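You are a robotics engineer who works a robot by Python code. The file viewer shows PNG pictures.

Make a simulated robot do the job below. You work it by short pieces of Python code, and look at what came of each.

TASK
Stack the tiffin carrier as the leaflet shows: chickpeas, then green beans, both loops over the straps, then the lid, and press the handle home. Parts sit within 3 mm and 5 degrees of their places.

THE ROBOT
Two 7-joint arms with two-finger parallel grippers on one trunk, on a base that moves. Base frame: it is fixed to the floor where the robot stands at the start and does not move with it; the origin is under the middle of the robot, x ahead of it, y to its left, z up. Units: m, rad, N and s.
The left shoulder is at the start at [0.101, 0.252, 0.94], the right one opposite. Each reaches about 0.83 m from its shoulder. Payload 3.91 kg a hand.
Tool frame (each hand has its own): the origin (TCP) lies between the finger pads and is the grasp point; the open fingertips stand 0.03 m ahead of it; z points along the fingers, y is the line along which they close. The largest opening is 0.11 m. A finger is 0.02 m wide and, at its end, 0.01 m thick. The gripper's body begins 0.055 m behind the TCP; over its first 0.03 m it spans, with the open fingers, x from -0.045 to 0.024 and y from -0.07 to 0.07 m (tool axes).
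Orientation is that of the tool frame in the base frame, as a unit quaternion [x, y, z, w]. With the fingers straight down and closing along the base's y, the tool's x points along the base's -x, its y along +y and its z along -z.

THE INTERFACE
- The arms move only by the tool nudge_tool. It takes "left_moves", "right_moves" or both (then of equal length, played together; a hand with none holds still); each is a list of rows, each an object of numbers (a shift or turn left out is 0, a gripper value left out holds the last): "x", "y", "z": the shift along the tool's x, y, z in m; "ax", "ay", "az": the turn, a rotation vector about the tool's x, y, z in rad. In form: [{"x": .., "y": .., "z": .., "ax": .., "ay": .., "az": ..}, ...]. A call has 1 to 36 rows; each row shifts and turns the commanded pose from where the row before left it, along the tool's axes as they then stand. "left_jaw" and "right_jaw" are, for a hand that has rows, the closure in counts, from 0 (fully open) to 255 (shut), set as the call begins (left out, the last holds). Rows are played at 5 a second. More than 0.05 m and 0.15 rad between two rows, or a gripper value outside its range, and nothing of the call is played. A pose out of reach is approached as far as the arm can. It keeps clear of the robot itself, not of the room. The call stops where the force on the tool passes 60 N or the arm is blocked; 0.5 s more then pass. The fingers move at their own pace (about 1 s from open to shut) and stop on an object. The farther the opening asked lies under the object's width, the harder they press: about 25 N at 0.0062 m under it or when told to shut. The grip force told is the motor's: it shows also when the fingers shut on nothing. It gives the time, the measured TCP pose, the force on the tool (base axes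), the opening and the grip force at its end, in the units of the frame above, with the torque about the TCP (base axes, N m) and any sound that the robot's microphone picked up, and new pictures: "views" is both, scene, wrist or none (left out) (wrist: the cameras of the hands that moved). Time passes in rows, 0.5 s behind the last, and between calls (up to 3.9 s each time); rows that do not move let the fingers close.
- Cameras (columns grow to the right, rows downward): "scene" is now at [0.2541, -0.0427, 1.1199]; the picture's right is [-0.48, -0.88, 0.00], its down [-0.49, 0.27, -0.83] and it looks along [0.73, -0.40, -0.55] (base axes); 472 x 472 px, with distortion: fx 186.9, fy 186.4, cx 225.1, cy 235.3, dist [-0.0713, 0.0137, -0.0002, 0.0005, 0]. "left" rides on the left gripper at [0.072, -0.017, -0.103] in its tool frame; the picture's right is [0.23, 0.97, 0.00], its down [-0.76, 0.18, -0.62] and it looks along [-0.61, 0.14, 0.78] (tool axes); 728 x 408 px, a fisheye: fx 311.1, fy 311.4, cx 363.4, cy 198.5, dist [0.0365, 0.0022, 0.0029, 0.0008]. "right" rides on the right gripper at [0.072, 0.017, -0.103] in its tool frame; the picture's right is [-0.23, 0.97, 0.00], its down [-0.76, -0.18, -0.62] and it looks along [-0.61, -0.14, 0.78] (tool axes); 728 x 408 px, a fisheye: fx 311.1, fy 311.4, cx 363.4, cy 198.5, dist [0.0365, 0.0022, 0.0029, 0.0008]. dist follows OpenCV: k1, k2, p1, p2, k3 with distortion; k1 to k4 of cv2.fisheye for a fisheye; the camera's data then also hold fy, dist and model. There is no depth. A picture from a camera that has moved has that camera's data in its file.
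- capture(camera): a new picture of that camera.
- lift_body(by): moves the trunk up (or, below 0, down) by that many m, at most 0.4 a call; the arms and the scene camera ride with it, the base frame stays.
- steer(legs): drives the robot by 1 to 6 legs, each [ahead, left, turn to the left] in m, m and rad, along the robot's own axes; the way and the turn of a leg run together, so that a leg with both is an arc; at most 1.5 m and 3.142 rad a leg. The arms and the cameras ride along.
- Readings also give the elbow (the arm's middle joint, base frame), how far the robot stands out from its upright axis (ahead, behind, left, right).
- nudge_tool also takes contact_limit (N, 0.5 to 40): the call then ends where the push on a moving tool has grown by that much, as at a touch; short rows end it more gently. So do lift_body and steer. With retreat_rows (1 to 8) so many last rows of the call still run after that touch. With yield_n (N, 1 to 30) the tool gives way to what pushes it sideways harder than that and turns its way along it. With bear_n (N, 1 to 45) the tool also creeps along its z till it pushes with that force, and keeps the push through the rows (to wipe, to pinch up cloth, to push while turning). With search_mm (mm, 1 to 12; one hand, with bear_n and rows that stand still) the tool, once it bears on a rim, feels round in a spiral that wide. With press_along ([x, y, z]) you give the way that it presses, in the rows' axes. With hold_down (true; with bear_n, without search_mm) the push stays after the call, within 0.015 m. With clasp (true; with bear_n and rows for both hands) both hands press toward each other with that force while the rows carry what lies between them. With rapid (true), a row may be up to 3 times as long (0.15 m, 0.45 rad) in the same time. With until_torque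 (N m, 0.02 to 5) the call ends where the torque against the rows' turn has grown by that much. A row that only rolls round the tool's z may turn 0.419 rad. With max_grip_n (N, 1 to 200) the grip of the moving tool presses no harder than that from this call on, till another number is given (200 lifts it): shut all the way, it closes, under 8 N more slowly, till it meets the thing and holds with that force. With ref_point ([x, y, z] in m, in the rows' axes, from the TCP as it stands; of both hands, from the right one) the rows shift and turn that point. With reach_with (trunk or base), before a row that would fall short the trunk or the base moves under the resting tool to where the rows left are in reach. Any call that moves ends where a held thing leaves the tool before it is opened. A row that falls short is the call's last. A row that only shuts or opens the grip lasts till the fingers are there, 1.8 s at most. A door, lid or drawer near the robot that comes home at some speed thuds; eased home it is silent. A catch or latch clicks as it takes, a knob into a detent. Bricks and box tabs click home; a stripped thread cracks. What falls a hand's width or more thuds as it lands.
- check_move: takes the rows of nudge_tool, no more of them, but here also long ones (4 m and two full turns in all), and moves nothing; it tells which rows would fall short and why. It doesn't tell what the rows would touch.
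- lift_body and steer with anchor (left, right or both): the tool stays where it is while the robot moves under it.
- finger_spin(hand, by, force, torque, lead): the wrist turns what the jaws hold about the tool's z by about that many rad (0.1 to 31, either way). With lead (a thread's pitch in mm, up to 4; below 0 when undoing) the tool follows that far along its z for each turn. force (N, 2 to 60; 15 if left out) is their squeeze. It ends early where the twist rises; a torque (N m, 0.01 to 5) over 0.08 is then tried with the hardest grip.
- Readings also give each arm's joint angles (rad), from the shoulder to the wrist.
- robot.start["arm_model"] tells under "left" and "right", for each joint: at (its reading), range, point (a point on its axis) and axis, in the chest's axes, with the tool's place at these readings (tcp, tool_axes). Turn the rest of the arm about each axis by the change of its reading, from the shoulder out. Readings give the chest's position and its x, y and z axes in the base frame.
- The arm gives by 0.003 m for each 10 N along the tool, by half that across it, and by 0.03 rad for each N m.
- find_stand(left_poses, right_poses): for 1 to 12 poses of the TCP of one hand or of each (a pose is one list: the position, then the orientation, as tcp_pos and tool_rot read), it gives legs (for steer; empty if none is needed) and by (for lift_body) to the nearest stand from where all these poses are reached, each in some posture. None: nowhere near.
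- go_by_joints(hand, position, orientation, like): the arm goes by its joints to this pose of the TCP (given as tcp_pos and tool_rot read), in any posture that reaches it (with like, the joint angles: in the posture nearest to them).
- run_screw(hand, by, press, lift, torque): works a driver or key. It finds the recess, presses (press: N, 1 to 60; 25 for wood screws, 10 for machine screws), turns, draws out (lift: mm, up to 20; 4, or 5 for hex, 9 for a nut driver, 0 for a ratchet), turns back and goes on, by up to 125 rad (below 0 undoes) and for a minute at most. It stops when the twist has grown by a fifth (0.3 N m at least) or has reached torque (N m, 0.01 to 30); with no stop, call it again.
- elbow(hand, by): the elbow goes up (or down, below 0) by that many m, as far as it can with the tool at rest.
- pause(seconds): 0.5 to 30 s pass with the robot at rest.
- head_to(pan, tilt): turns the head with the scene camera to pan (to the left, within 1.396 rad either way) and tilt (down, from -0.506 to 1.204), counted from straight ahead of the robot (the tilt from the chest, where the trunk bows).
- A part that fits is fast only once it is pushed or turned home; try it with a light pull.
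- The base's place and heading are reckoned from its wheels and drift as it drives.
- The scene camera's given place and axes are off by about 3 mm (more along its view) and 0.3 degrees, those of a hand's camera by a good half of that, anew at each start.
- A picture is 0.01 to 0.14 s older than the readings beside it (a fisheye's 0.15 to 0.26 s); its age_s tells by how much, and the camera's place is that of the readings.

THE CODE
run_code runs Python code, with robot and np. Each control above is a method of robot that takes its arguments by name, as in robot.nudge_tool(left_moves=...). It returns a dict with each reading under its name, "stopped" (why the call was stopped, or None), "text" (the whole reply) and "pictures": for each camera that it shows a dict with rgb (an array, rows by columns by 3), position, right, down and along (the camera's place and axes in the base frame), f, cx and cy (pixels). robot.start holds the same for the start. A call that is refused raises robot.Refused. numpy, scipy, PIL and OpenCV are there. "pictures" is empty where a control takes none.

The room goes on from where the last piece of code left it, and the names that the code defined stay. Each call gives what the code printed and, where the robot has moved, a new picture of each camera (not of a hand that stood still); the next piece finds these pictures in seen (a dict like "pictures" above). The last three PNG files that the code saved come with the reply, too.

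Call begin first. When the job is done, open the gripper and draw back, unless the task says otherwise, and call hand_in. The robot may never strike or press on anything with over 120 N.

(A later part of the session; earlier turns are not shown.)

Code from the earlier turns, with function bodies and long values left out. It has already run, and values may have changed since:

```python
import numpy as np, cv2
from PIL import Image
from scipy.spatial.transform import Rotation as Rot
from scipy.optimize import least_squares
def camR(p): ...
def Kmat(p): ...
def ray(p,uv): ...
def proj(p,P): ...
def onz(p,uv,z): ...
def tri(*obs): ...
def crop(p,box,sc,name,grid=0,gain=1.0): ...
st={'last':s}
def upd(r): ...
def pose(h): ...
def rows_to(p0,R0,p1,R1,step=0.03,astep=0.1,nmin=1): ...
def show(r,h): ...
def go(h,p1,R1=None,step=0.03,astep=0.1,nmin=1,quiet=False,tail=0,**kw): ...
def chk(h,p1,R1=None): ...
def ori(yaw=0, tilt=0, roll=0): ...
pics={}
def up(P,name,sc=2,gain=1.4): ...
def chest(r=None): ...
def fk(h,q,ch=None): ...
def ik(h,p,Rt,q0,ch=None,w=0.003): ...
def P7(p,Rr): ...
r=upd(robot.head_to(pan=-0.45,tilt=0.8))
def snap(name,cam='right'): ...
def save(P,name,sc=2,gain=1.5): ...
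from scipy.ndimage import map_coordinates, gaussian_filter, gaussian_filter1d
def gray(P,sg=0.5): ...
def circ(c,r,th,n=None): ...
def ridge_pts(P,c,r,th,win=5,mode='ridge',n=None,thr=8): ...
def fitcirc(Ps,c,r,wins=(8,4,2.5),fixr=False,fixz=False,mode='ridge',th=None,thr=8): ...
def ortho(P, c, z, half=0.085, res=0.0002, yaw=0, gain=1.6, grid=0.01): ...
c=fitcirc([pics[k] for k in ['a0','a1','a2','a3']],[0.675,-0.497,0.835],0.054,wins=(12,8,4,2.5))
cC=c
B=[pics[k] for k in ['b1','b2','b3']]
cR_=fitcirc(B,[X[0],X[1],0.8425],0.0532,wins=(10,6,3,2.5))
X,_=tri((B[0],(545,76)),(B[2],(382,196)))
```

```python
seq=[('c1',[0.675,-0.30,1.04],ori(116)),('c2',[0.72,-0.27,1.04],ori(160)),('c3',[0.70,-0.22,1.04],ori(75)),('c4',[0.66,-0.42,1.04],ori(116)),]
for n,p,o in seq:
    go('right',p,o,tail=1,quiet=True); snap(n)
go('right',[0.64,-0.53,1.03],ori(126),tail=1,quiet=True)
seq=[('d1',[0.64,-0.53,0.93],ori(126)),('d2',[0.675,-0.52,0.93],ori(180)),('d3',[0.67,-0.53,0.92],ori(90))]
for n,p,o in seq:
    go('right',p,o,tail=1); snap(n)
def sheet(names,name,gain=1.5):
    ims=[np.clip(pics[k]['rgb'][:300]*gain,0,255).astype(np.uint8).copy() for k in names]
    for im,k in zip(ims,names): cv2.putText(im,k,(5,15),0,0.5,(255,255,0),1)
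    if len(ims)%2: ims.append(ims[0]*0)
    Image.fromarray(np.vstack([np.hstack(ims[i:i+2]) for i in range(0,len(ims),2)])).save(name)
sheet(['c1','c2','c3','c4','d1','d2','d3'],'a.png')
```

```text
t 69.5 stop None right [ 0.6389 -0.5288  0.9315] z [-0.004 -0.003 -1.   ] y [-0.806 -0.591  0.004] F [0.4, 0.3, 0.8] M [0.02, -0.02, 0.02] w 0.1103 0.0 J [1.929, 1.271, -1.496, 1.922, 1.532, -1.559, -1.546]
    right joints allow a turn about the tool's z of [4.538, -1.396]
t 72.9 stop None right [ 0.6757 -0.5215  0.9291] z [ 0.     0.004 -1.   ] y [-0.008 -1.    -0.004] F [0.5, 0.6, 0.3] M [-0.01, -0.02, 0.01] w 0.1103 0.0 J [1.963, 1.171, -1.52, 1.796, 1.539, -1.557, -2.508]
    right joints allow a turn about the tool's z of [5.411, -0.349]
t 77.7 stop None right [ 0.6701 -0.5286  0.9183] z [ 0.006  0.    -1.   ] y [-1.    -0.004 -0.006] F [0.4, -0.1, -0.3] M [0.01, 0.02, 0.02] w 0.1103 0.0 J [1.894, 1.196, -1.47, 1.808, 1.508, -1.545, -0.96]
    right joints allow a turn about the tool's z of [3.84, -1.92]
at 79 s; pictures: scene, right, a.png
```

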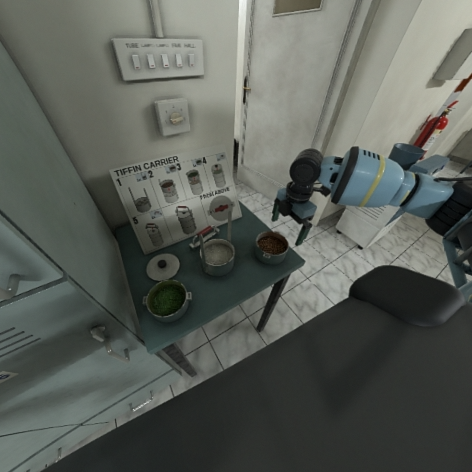

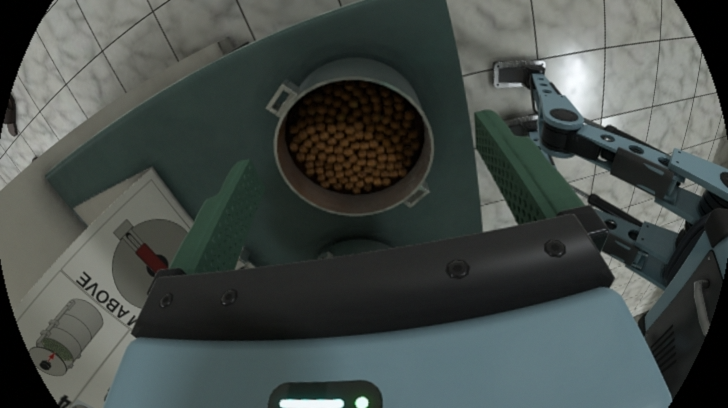

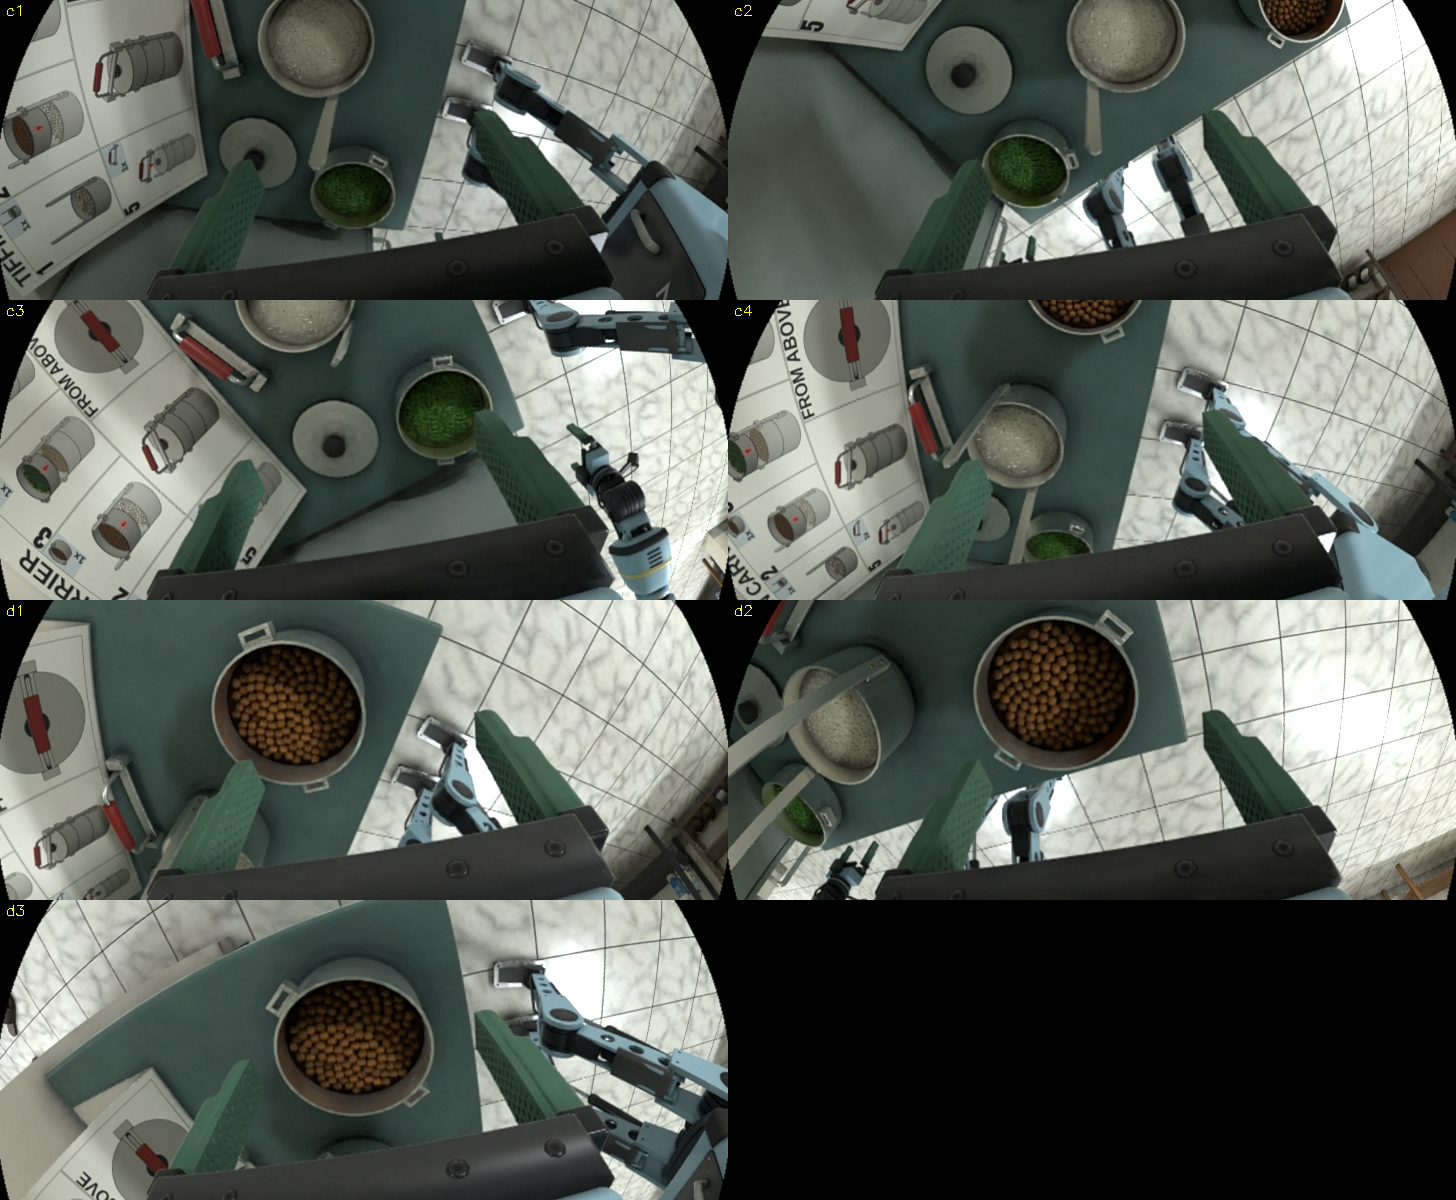

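```python
mask=np.zeros((408,728),np.uint8)
cv2.fillPoly(mask,[np.array([(0,408),(125,335),(155,265),(172,262),(203,196),(236,157),(253,156),(268,187),(240,265),(500,222),(470,145),(470,108),(492,106),(515,132),(532,133),(582,203),(597,203),(612,230),(615,290),(728,408)])],1)
def vis(uv):
    u=np.round(uv).astype(int); ok=(u[:,0]>=2)&(u[:,0]<726)&(u[:,1]>=2)&(u[:,1]<406)
    ok&=np.hypot(uv[:,0]-363,uv[:,1]-198)<350
    ok[ok]&=mask[u[ok,1],u[ok,0]]==0
    return ok
def adj(P,he,d=None):
    Q=dict(P); Rc=camR(P); U,_,Vt=np.linalg.svd(Rc); Rc=U@Vt
    pos=P['position']+Rc@he[:3]; Rc=Rc@Rot.from_rotvec(he[3:6]).as_matrix()
    if d is not None:
        pos=pos+d[:3]; Rc=Rot.from_rotvec(d[3:6]).as_matrix()@Rc
    Q['position']=pos;Q['right'],Q['down'],Q['along']=Rc.T
    return Q
names=['a0','a1','a2','a3','b1','b2','b3','c1','c2','c3','c4','d1','d2','d3']
C0=np.array([cC[:3],cR_[:3],[0.6491,-0.1291,0.835]])
th=np.linspace(0,2*np.pi,90,endpoint=False)
x=np.r_[C0.ravel(),[0.0532]*3,np.zeros(6),np.zeros(6*len(names))]
def unpack(x): return x[:9].reshape(3,3),x[9:12],x[12:18],x[18:].reshape(-1,6)
for it,w in enumerate([6,4,2.5,2]):
    C,rad,he,D=unpack(x); OBS=[]
    for i,k in enumerate(names):
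        Q=adj(pics[k],he,D[i])
        for j in range(3):
            t=th[vis(proj(Q,circ(C[j],rad[j],th)))]
            if len(t)<35: continue
            o=ridge_pts(Q,C[j],rad[j],t,w)
            if len(o)>25: OBS.append((i,j,o))
    def f(x):
        C,rad,he,D=unpack(x); res=[]
        Qs=[adj(pics[k],he,D[i]) for i,k in enumerate(names)]
        for i,j,o in OBS:
            X=onz(Qs[i],o,C[j,2]); dist=np.linalg.norm(C[j]-Qs[i]['position'])
            e=(np.hypot(X[:,0]-C[j,0],X[:,1]-C[j,1])-rad[j])/dist*311/0.6
            res.append(np.sign(e)*np.sqrt(np.log1p(e**2*4)/4))
        res+=[he[:3]/0.0015,he[3:]/0.003,(D[:,:3]/0.0005).ravel(),(D[:,3:]/0.002).ravel(),(rad[1:]-rad[0])/0.0001]
        return np.concatenate(res)
    so=least_squares(f,x,x_scale=0.001,max_nfev=15); x=so.x
    C,rad,he,D=unpack(x); print(so.cost,len(so.fun)); 
print(C,rad,he*1000)
for k,d in zip(names,D): print(k,(d*1000).round(1))
print([(names[i],j,len(o)) for i,j,o in OBS])
HE=he.copy(); DD={k:d for k,d in zip(names,D)}; CC=C.copy(); RAD=rad.mean()
```

```text
154.6728582123394 2049
132.3629868255095 2052
125.39847423217704 2045
123.41278786407845 2044
[[ 0.6841 -0.4987  0.841 ]
 [ 0.7235 -0.312   0.8478]
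 [ 0.6482 -0.1263  0.829 ]] [0.0538 0.0536 0.0538] [ 0.8369 -0.5969 -0.6219 -1.6467  1.4285 -1.0885]
a0 [ 0.1 -0.3  0.1  0.  -1.  -0.9]
a1 [-0.6 -0.3 -0.4  0.1  1.9  1. ]
a2 [ 0.4  0.4 -0.1  2.4 -3.   0.4]
a3 [ 0.  -0.3  0.5  0.1 -1.2 -0.3]
b1 [-0.2  0.3 -0.1 -0.6  0.8 -2.1]
b2 [ 0.3  0.  -0.3  0.6 -1.3  0.8]
b3 [ 0.2 -0.2  0.2 -0.7 -1.7  0.2]
c1 [-0.  -0.  -0.2 -0.5 -0.   0.2]
c2 [ 0.1  0.3 -0.1  0.9 -0.9  0.8]
c3 [-0.  -0.5  0.6 -0.   0.3 -1.1]
c4 [ 0.2 -0.1  0.2  1.  -1.2 -0.6]
d1 [-0.  -0.1  0.2  0.3  0.  -0. ]
d2 [-0.  -0.2  0.2  0.7 -1.2  1.4]
d3 [-0.4  0.9 -0.9  0.6  1.8  1.1]
[('a0', 0, 90), ('a0', 1, 54), ('a0', 2, 48), ('a1', 0, 90), ('a1', 1, 62), ('a2', 0, 88), ('a2', 1, 57), ('a3', 0, 85), ('b1', 0, 49), ('b1', 1, 90), ('b1', 2, 76), ('b2', 0, 88), ('b2', 1, 86), ('b3', 1, 89), ('b3', 2, 65), ('c1', 1, 63), ('c1', 2, 69), ('c2', 0, 39), ('c2', 1, 59), ('c2', 2, 73), ('c3', 1, 42), ('c3', 2, 67), ('c4', 1, 61), ('d1', 0, 82), ('d2', 0, 86), ('d2', 1, 62), ('d2', 2, 43), ('d3', 0, 89)]
at 79 s; pictures: none, as the robot has not moved
```

```python
def A(k): return adj(pics[k],HE,DD.get(k))
def plane_view(P,o,ex,ey,hx,hy,res=0.0001,gain=1.6,grid=0.005):
    nx,ny=int(round(2*hx/res)),int(round(2*hy/res))
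    U,V=np.meshgrid((np.arange(nx)-nx/2+.5)*res,-(np.arange(ny)-ny/2+.5)*res)
    X=np.array(o)+U[...,None]*np.array(ex)+V[...,None]*np.array(ey)
    uv=proj(P,X.reshape(-1,3)).reshape(ny,nx,2).astype(np.float32)
    im=cv2.remap(P['rgb'],uv[...,0],uv[...,1],cv2.INTER_CUBIC)
    im=np.clip(im*float(gain),0,255).astype(np.uint8)
    if grid:
        for k in range(-int(hx/grid),int(hx/grid)+1):
            for j in range(-int(hy/grid),int(hy/grid)+1):
                cv2.circle(im,(int(round(nx/2-.5+k*grid/res)),int(round(ny/2-.5+j*grid/res))),1,(255,255,0) if k and j else (255,0,0),-1)
    return im
def lab(im,t): cv2.putText(im,t,(3,12),0,0.45,(0,255,255),1); return im
def uvec(a): return np.array([np.cos(np.radians(a)),np.sin(np.radians(a)),0])
Z=np.array([0,0,1.])
a=-54.5
rows=[]
for ang in (a,a+180):
    rows.append(np.hstack([lab(plane_view(A(k),CC[0]+0.060*uvec(ang)-[0,0,0.002],uvec(ang),uvec(ang+90),0.012,0.018),k) for k in ['a1','a2','a3','d1','d2','d3']]))
Image.fromarray(np.vstack(rows)).save('a.png')
print('tipR',tri((A('b1'),(326,149)),(A('b2'),(324,166)),(A('b3'),(289.5,40)),(A('c4'),(217,166))))
print('tipL',tri((A('b2'),(415,36)),(A('b3'),(355,179)),(A('a0'),(641,163)),(A('c1'),(316,170)),(A('c2'),(366,155)),(A('c3'),(334,66))))
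a=-65
rows=[]
for ang,ks in ((a,['b1','b2','b3','c4','a1']),(a+180,['a0','b3','c1','c2','c4'])):
    rows.append(np.hstack([lab(plane_view(A(k),np.r_[CC[1,:2],0.955]+0.060*uvec(ang),uvec(ang+90),Z,0.014,0.03),k) for k in ks]))
Image.fromarray(np.vstack(rows)).save('b.png')
```

```text
tipR (array([ 0.7514, -0.3657,  0.9732]), [array([-0.3,  0.4]), array([ 0.9, -0.6]), array([ 2.2, -1.5]), array([-1.6,  0.7])])
tipL (array([ 0.698 , -0.2569,  0.9743]), [array([-3.7, -2.6]), array([-0.3,  0.6]), array([0.7, 1. ]), array([-2.7, -0.4]), array([-2.8, -1.3]), array([ 1.9, -2.8])])
at 79 s; pictures: a.png, b.png
```

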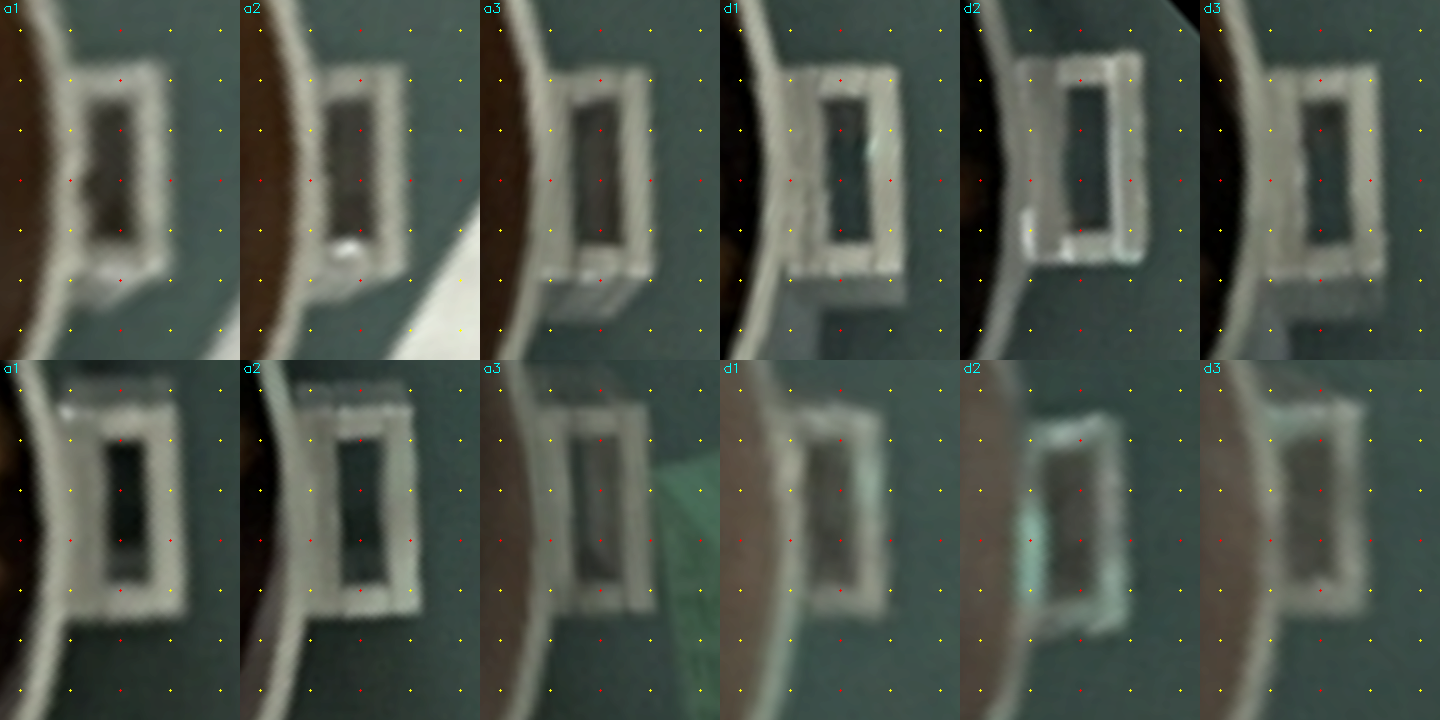

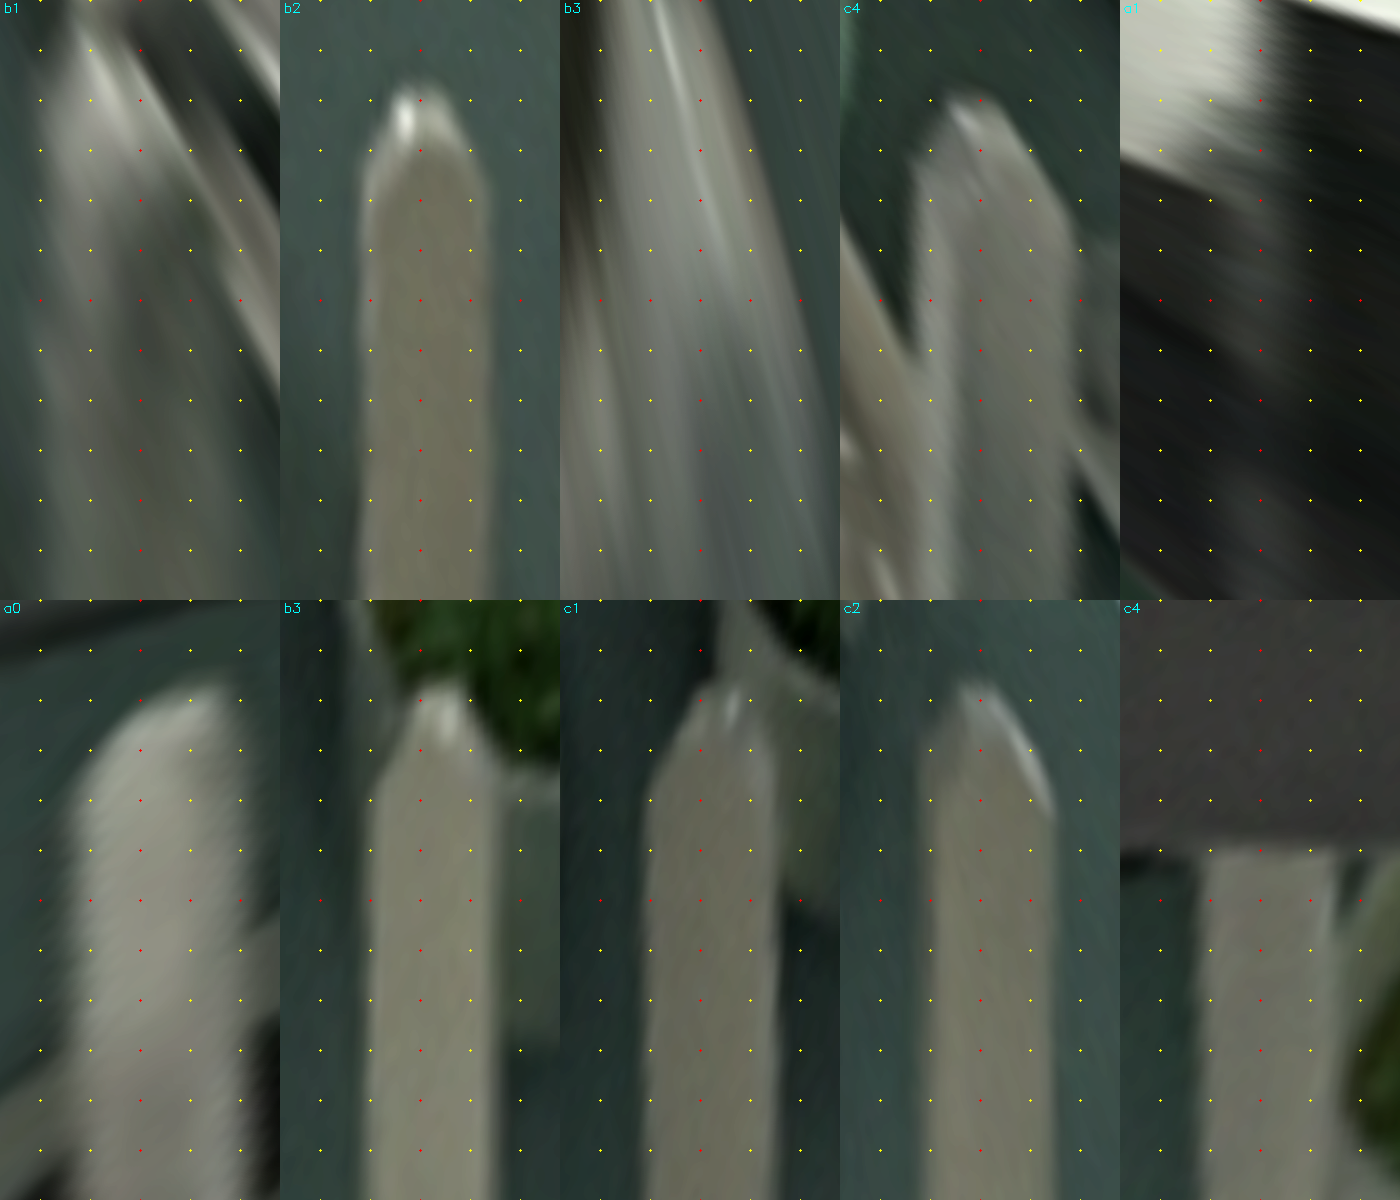

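```python
def sweep(ks,c,half,zs,res=0.0004):
    out=[]
    for z in zs:
        ims=[plane_view(A(k),[c[0],c[1],z],[1,0,0],[0,1,0],half,half,res=res,gain=1.5,grid=0).astype(float).mean(2) for k in ks]
        ims=[gaussian_filter(i,1)-gaussian_filter(i,8) for i in ims]; ims=[(i-i.mean())/i.std() for i in ims]
        out.append(np.mean([(ims[i]*ims[j]).mean() for i in range(len(ims)) for j in range(i)]))
    i=int(np.argmax(out)); return round(zs[i],4),round(out[i],2)
zs=np.arange(0.79,0.85,0.001)
print('chick food',sweep(['a2','a3','d1','d2','d3'],CC[0],0.02,zs))
for a_ in (-143,0,90): print(' edge',sweep(['a2','a3','d1','d2','d3'],CC[0]+0.03*uvec(a_),0.01,zs))
print('bean food',sweep(['b1','c1','c2','c3'],CC[2],0.018,zs))
print('rice food',sweep(['b1','b2','b3','c1','c4'],CC[1],0.02,zs))
print('table corner',tri((A('a1'),(261.5,38)),(A('a2'),(226,18)),(A('d1'),(438,25)),(A('d2'),(458,138))))
print('leaflet corner',tri((A('b1'),(228,151)),(A('b2'),(324,209))))
```

```text
chick food (np.float64(0.822), np.float64(0.9))
 edge (np.float64(0.822), np.float64(0.86))
 edge (np.float64(0.822), np.float64(0.89))
 edge (np.float64(0.822), np.float64(0.89))
bean food (np.float64(0.811), np.float64(0.45))
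rice food (np.float64(0.83), np.float64(0.23))
table corner (array([ 0.6011, -0.5952,  0.7786]), [array([0.3, 0.9]), array([ 0.5, -0.3]), array([1.6, 0.3]), array([-0. , -0.4])])
leaflet corner (array([ 0.9074, -0.5102,  0.7809]), [array([ 0., -0.]), array([0., 0.])])
at 79 s; pictures: none, as the robot has not moved
```

```python
aC=-52.7
gC=CC[0]+0.0537*uvec(aC-90)
print(gC)
go('right',[gC[0],gC[1],0.92],ori(aC+180),tail=1,quiet=True)
go('right',[gC[0],gC[1],0.885],ori(aC+180),tail=4,right_jaw=190)
P=snap('e1'); Q=A('e1')
c=fitcirc([Q],CC[0],RAD,wins=(4,2.5),fixz=True)
print('centre in tool',P['rot'].inv().apply(c[:3]-P['tcp']))
save(P,'a.png')
```

```text
[ 0.6414 -0.5312  0.841 ]
t 81.8 stop None right [ 0.6426 -0.5317  0.8848] z [ 0. -0. -1.] y [-0.796 -0.606  0.   ] F [0.0, 0.6, -0.7] M [0.01, 0.02, -0.02] w 0.028 0.1 J [1.799, 1.255, -1.487, 1.89, 1.457, -1.463, -1.578]
    left_mean force [-0.29, -0.14, 0.3]
    right_mean force [0.02, -0.24, -0.27]
    right joints allow a turn about the tool's z of [4.538, -1.396]
circle [ 0.5614 -0.5477  0.841   0.1827] n [1] med res mm 0.0
centre in tool [-0.0367  0.0743  0.0436]
at 83 s; pictures: scene, right, a.png
```

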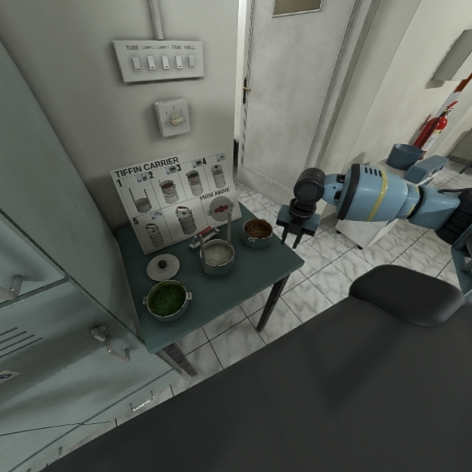

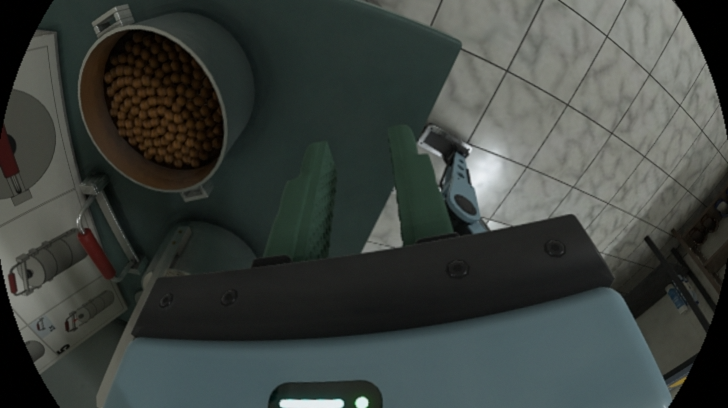

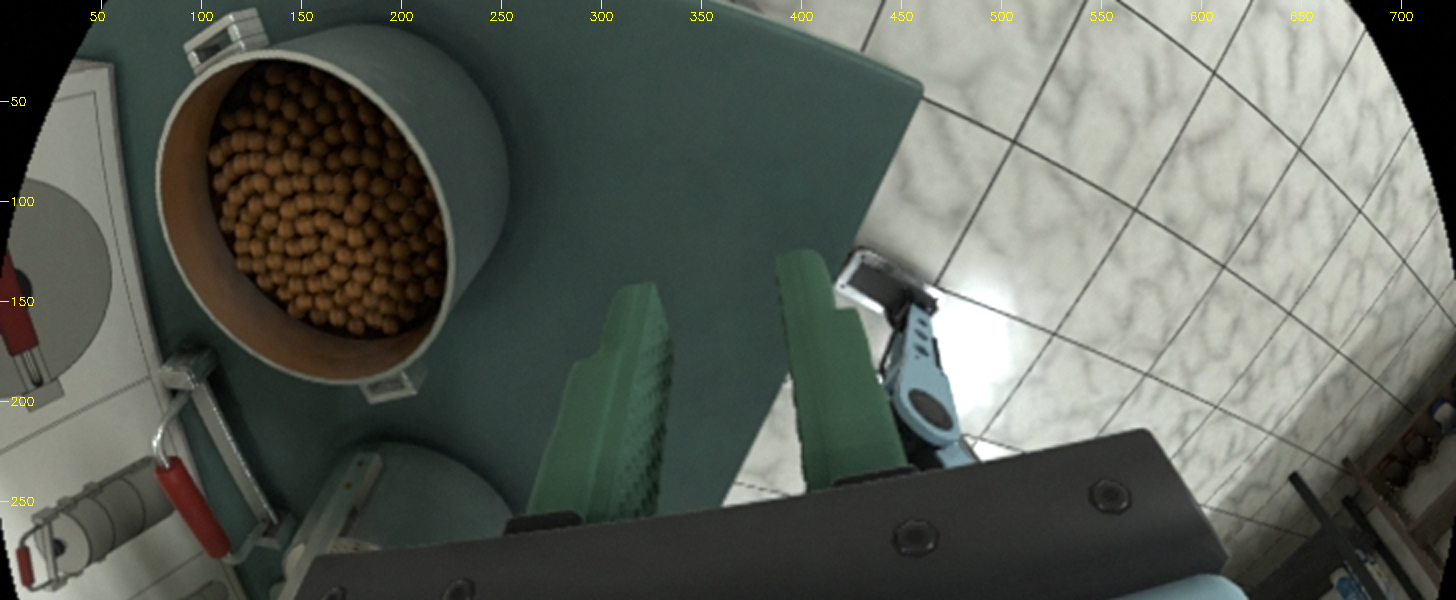

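```python
print(r['text'] if False else '')
print(st['last']['text'])
pts=onz(Q,[(78,90),(140,27),(225,125),(175,190)],0.841); print(pts)
def circ3(pts):
    Am=np.c_[2*pts[:,:2],np.ones(len(pts))]; b=(pts[:,:2]**2).sum(1); v=np.linalg.lstsq(Am,b,rcond=None)[0]
    return np.r_[v[:2],pts[0,2]],np.sqrt(v[2]+v[0]**2+v[1]**2)
c0,r0=circ3(pts); print(c0,r0)
c=fitcirc([Q],c0,RAD,wins=(6,4,2.5),fixz=True)
print('moved',c[:3]-CC[0])
print('loops',onz(Q,[(112,19),(195,193)],0.837))
go('right',[0.64,-0.53,1.04],tail=1,quiet=True)
go('right',[0.68,-0.42,1.05],ori(60),tail=1); P=snap('e2')
im=np.clip(P['rgb']*1.5,0,255).astype(np.uint8); im=cv2.resize(im,None,fx=2,fy=2,interpolation=cv2.INTER_CUBIC)
for cc in list(CC)+[c[:3]]:
    for u in proj(A('e2'),circ(cc,RAD,th[::3])): cv2.circle(im,tuple(int(round(v)) for v in (u+.5)*2-.5),1,(255,0,0),-1)
Image.fromarray(im[:600]).save('a.png')
```

```text
time_s: 82.8
left_tcp_pos: [0.355, 0.2248, 0.5703]
left_tool_rot: [-0.003, 1.0, 0.0, 0.002]
left_force: [0.7, -0.3, -0.6]
left_mean force: [0.07, 0.36, -0.18]
left_moment: [0.0, 0.0, -0.01]
left_gripper_width: 0.11
left_gripper_force: 0.1
left_joint angles: [1.178, 1.138, -2.115, 1.96, 0.304, -0.74, 1.569]
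left_elbow: [0.3423, 0.4124, 1.0063]
right_tcp_pos: [0.6426, -0.5318, 0.8849]
right_tool_rot: [0.896, -0.444, 0.002, 0.0]
right_force: [-0.3, -0.5, -0.4]
right_mean force: [-0.2, -0.23, -0.51]
right_moment: [0.03, 0.0, -0.02]
right_gripper_width: 0.028
right_gripper_force: 0.1
right_joint angles: [1.799, 1.255, -1.487, 1.89, 1.457, -1.463, -1.578]
right_elbow: [0.3796, -0.6922, 1.1122]
trunk travel left (down, up): [-0.4, 0.114]
robot x, y, heading: [0.1842, -0.1307, 0.005]
stands out: [0.514, 0.29, 0.619, 0.627]
chest position: [0.232, -0.1321, 1.1483]
chest axes: [[0.8948, 0.0031, -0.4464], [-0.0035, 1.0, 0.0], [0.4464, 0.0016, 0.8948]]
head pan, tilt: [-0.452, 0.801]
[[ 0.8185 -0.4995  0.841 ]
 [ 0.773  -0.5488  0.841 ]
 [ 0.7133 -0.5095  0.841 ]
 [ 0.7407 -0.449   0.841 ]]
[ 0.7652 -0.4962  0.841 ] 0.0533291387265549
circle [ 0.7649 -0.496   0.841   0.0533] n [119] med res mm 0.06
moved [ 0.0808  0.0026 -0.    ]
loops [[ 0.7957 -0.5477  0.837 ]
 [ 0.7273 -0.4488  0.837 ]]
t 87.4 stop None right [ 0.6781 -0.4213  1.0524] z [-0.006 -0.001 -1.   ] y [-0.864  0.504  0.005] F [-0.3, -1.4, -0.5] M [-0.02, 0.02, 0.02] w 0.028 0.0 J [2.129, 0.941, -1.398, 1.813, 1.693, -1.805, -0.148]
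    right joints allow a turn about the tool's z of [3.142, -2.793]
at 88 s; pictures: scene, right, a.png
```

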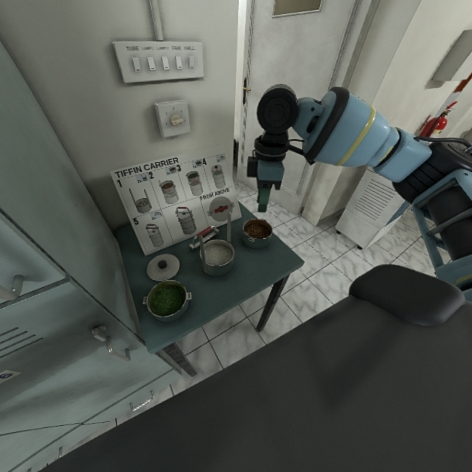

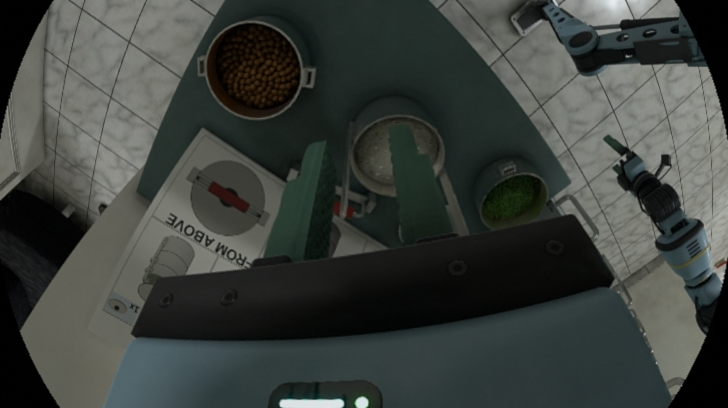

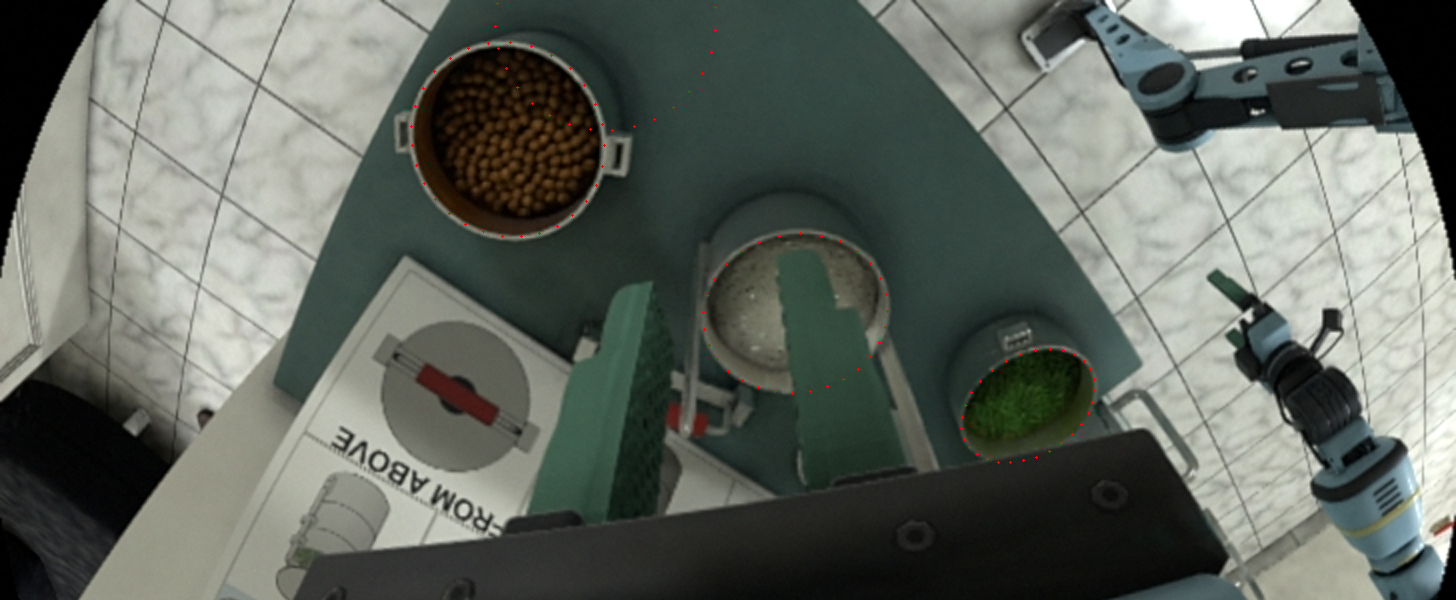

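```python
cC=fitcirc([A('e2')],c[:3],RAD,wins=(4,2.5),fixz=True)[:3]
aC=-55.3
gC=cC+0.0537*uvec(aC-90)
go('right',[gC[0],gC[1],1.0],ori(aC+180),tail=1,quiet=True)
go('right',[gC[0],gC[1],0.888],ori(aC+180),tail=2)
P=snap('e3'); Q=A('e3')
c=fitcirc([Q],cC,RAD,wins=(5,2.5),fixz=True)
print('centre in tool',P['rot'].inv().apply(c[:3]-P['tcp']))
save(P,'a.png')
def loopviews(Q,c,a,dz=0.004,Rt=None):
    Rt=Rt or Rot.identity()
    return np.hstack([plane_view(Q,c[:3]+Rt.apply(0.060*uvec(ang)-[0,0,dz]),Rt.apply(uvec(ang)),Rt.apply(uvec(ang+90)),0.014,0.02,res=0.00007) for ang in (a,a+180)])
Image.fromarray(loopviews(Q,c,aC)).save('b.png')
```

```text
circle [ 0.7657 -0.4958  0.841   0.0537] n [120] med res mm 0.1
t 92.7 stop None right [ 0.7231 -0.5282  0.8878] z [-0.001  0.003 -1.   ] y [-0.824 -0.567 -0.001] F [-0.6, -0.4, 0.3] M [-0.03, 0.05, -0.03] w 0.028 0.0 J [1.808, 1.038, -1.422, 1.56, 1.457, -1.518, -1.656]
    left_mean force [0.33, 0.4, 0.04]
    right_mean force [0.4, 0.52, 0.17]
    right joints allow a turn about the tool's z of [4.538, -1.222]
circle [ 0.7666 -0.4952  0.841   0.0535] n [104] med res mm 0.07
centre in tool [-0.0025 -0.0545  0.0472]
at 94 s; pictures: scene, right, a.png, b.png
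```

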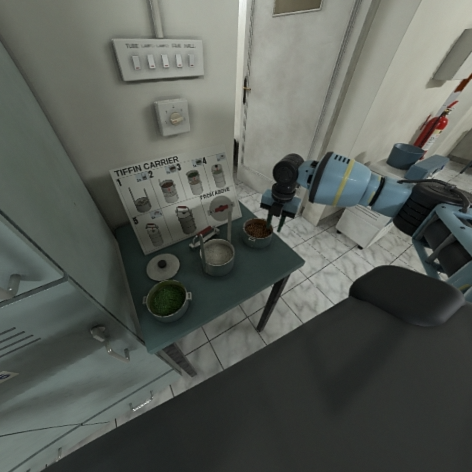

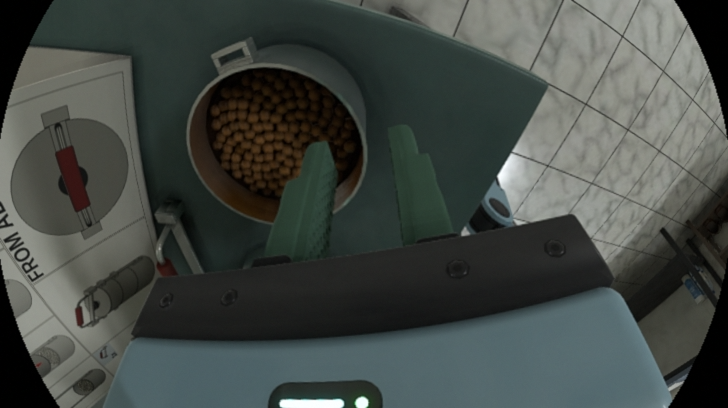

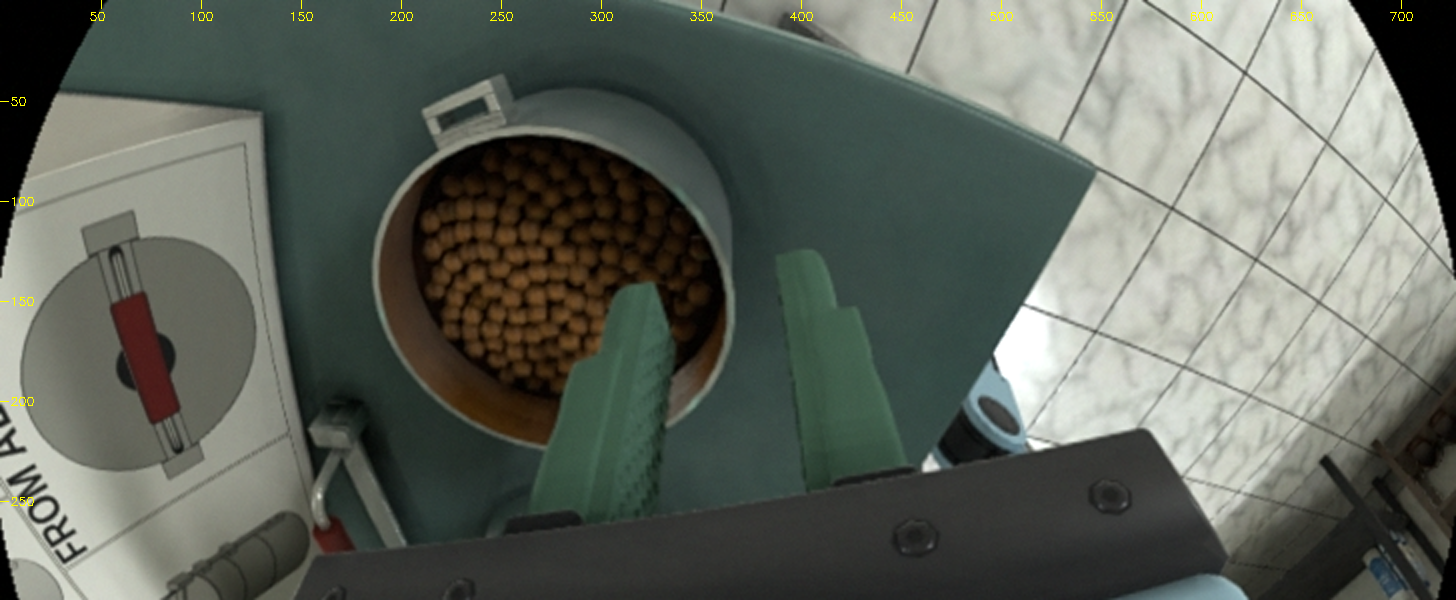

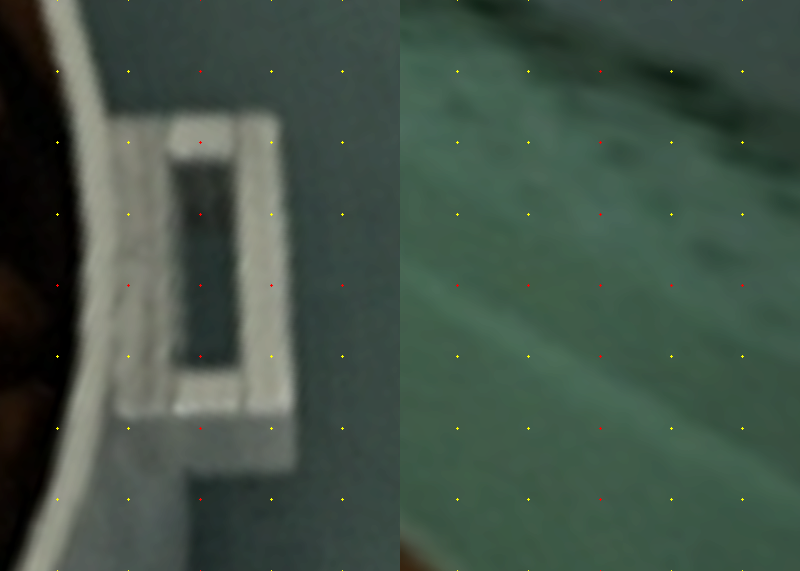

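```python
aC=-53.3; cC=c[:3].copy()
gC=cC+0.0535*uvec(aC-90)
go('right',[gC[0],gC[1],0.882],ori(aC+180),tail=2)
r=go('right',[gC[0],gC[1],0.856],ori(aC+180),step=0.004,contact_limit=4)
P=snap('e4'); Q=A('e4')
c=fitcirc([Q],cC,RAD,wins=(5,2.5),fixr=True)
print('centre in tool',P['rot'].inv().apply(c[:3]-P['tcp']))
save(P,'a.png')
```

```text
t 94.3 stop None right [ 0.7238 -0.5257  0.8825] z [ 0.011 -0.001 -1.   ] y [-0.801 -0.599 -0.008] F [-1.3, 0.0, -0.6] M [0.02, -0.02, 0.01] w 0.028 0.2 J [1.799, 1.038, -1.426, 1.567, 1.445, -1.503, -1.682]
    left_mean force [-0.24, -0.11, -0.22]
    right_mean force [0.11, -0.12, 0.01]
    right joints allow a turn about the tool's z of [4.712, -1.222]
t 96.1 stop None right [ 0.723  -0.525   0.8544] z [-0.004 -0.004 -1.   ] y [-0.803 -0.596  0.006] F [0.6, 0.0, 0.1] M [0.01, 0.02, -0.01] w 0.028 0.0 J [1.77, 1.018, -1.466, 1.532, 1.433, -1.449, -1.689]
    right joints allow a turn about the tool's z of [4.712, -1.222]
circle [ 0.7656 -0.4963  0.8395  0.0537] n [103] med res mm 0.1
centre in tool [ 0.0022 -0.0517  0.0143]
at 97 s; pictures: scene, right, a.png
```

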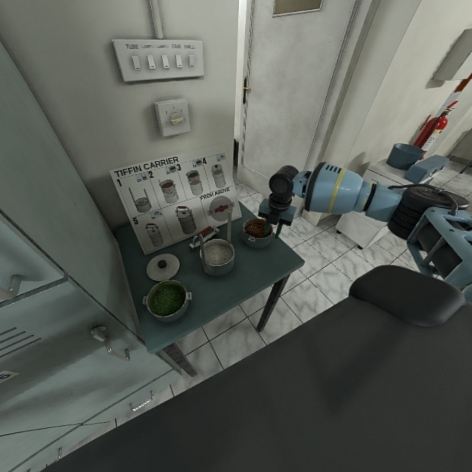

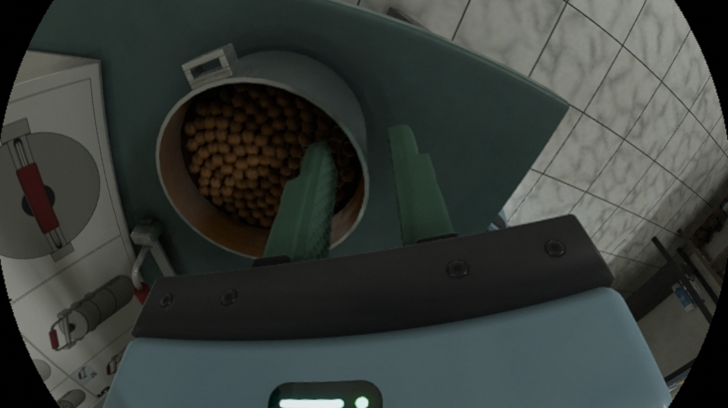

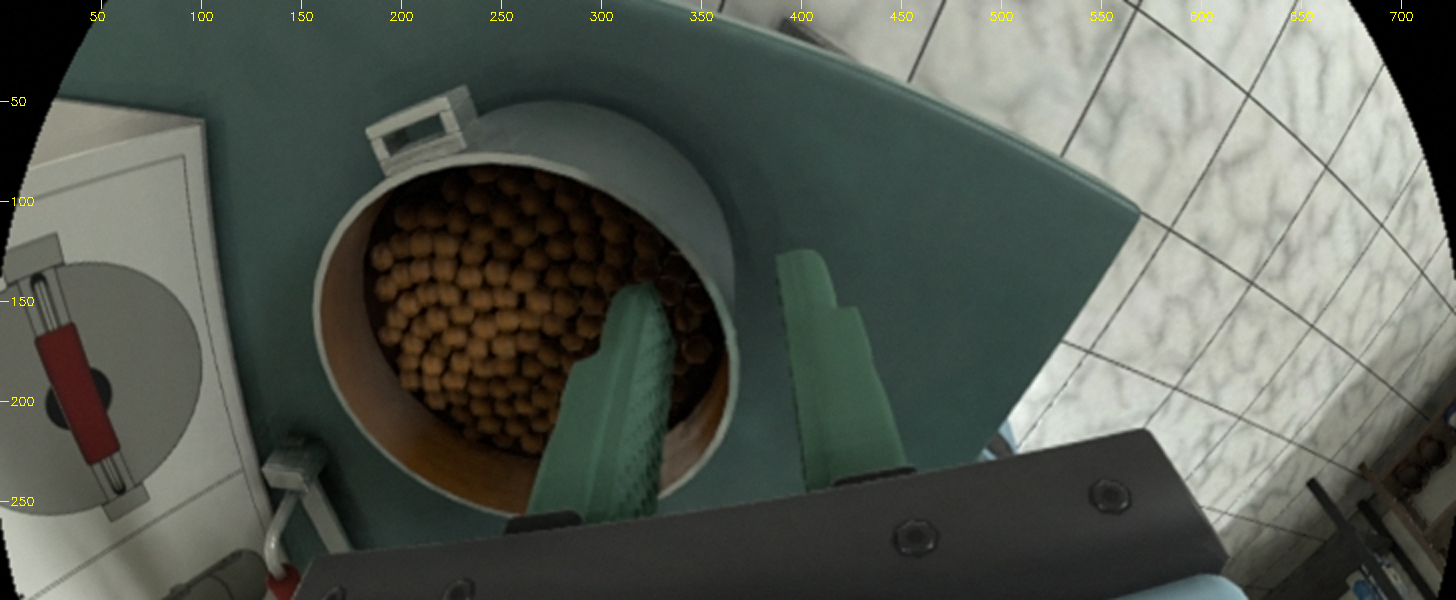

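```python
def nud(rows,h='right',quiet=False,**kw):
    r=upd(robot.nudge_tool(**{h+'_moves':rows},**kw))
    if not quiet: show(r,h)
    return r
STILL=[dict(x=0.0)]
nud([dict(x=0.0015,y=0.0015)]+STILL*2)
r=nud(STILL*6,right_jaw=255)
def fit_tin(Q,c,n=(0,0),wins=(6,4,2.5),r=None,thm=None):
    r=r or RAD
    x=np.r_[c[:3],n]; t=np.linspace(0,2*np.pi,180,endpoint=False)
    for w in wins:
        uv=proj(Q,circ(x[:3],r,t,x[3:])); ok=vis2(uv)
        o=ridge_pts(Q,x[:3],r,t[ok],w,n=x[3:]); ry=ray(Q,o)
        def f(v):
            nn=Rot.from_rotvec([v[3],v[4],0]).apply(Z)
            X=Q['position']+ry*(((v[:3]-Q['position'])@nn)/(ry@nn))[:,None]
            return (np.linalg.norm(X-v[:3],axis=1)-r)*1000
        so=least_squares(f,x,loss='cauchy',f_scale=0.2,x_scale=[1e-3]*3+[0.02]*2); x=so.x
    print('tin c',x[:3],'tilt deg',np.degrees(x[3:]).round(2),'n',len(o),'res',np.median(np.abs(so.fun)).round(3))
    return x
mask2=np.zeros((408,728),np.uint8)
cv2.fillPoly(mask2,[np.array([(0,408),(125,335),(155,268),(280,254),(312,168),(325,135),(395,125),(410,150),(435,228),(580,208),(615,290),(728,408)])],1)
def vis2(uv):
    u=np.round(uv).astype(int); ok=(u[:,0]>=2)&(u[:,0]<726)&(u[:,1]>=2)&(u[:,1]<406)
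    ok[ok]&=mask2[u[ok,1],u[ok,0]]==0
    return ok
def intool(P,x):
    ct=P['rot'].inv().apply(x[:3]-P['tcp']); nt=P['rot'].inv().apply(Rot.from_rotvec([x[3],x[4],0]).apply(Z))
    print('  in tool c',ct,'n',nt); return ct,nt
P=snap('e5'); x=fit_tin(A('e5'),c); ct,nt=intool(P,x); F0=np.array(st['last']['right_mean force'])
r=nud([dict(z=-0.005)]*6+STILL*3)
P=snap('e6'); x=fit_tin(A('e6'),P['tcp']+P['rot'].apply(ct),wins=(10,6,4,2.5)); ct,nt=intool(P,x)
print(st['last']['right_mean force'],st['last']['right_moment'])
save(P,'a.png')
```

```text
t 97.8 stop None right [ 0.724  -0.5291  0.8551] z [-0.012 -0.001 -1.   ] y [-0.803 -0.596  0.01 ] F [-1.1, -0.1, 0.6] M [0.03, -0.01, 0.02] w 0.028 0.0 J [1.768, 1.016, -1.464, 1.52, 1.44, -1.452, -1.703]
    left_mean force [0.14, -0.52, -0.14]
    right_mean force [-0.02, 0.1, -0.22]
    right joints allow a turn about the tool's z of [4.712, -1.222]
t 99.6 stop None right [ 0.7239 -0.5289  0.855 ] z [-0.009  0.    -1.   ] y [-0.802 -0.597  0.007] F [0.4, 0.8, -0.7] M [0.07, -0.08, 0.03] w 0.0031 25.1 J [1.768, 1.018, -1.463, 1.522, 1.442, -1.449, -1.703]
    left_mean force [-0.2, -0.01, 0.07]
    right_mean force [-0.12, 0.44, 0.02]
    right joints allow a turn about the tool's z of [4.712, -1.222]
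tin c [ 0.7665 -0.4974  0.8409] tilt deg [-0.27 -0.1 ] n 108 res 0.047
  in tool c [ 0.0002 -0.053   0.0138] n [-0.0102  0.0057 -0.9999]
t 102.6 stop None right [ 0.7219 -0.529   0.8855] z [-0.013 -0.004 -1.   ] y [-0.804 -0.595  0.013] F [-0.5, 0.0, -2.6] M [-0.1, 0.18, 0.0] w 0.0031 24.9 J [1.81, 1.033, -1.436, 1.555, 1.457, -1.52, -1.689]
    left_mean force [-0.15, -0.3, -0.13]
    right_mean force [-0.15, -0.06, -4.02]
    right joints allow a turn about the tool's z of [4.712, -1.222]
tin c [ 0.7634 -0.4966  0.8697] tilt deg [-1.09  1.02] n 109 res 0.072
  in tool c [-0.0014 -0.053   0.0156] n [-0.0073 -0.0132 -0.9999]
[-0.01, 0.11, -3.85] [-0.08, 0.15, 0.0]
at 104 s; pictures: scene, right, a.png
```

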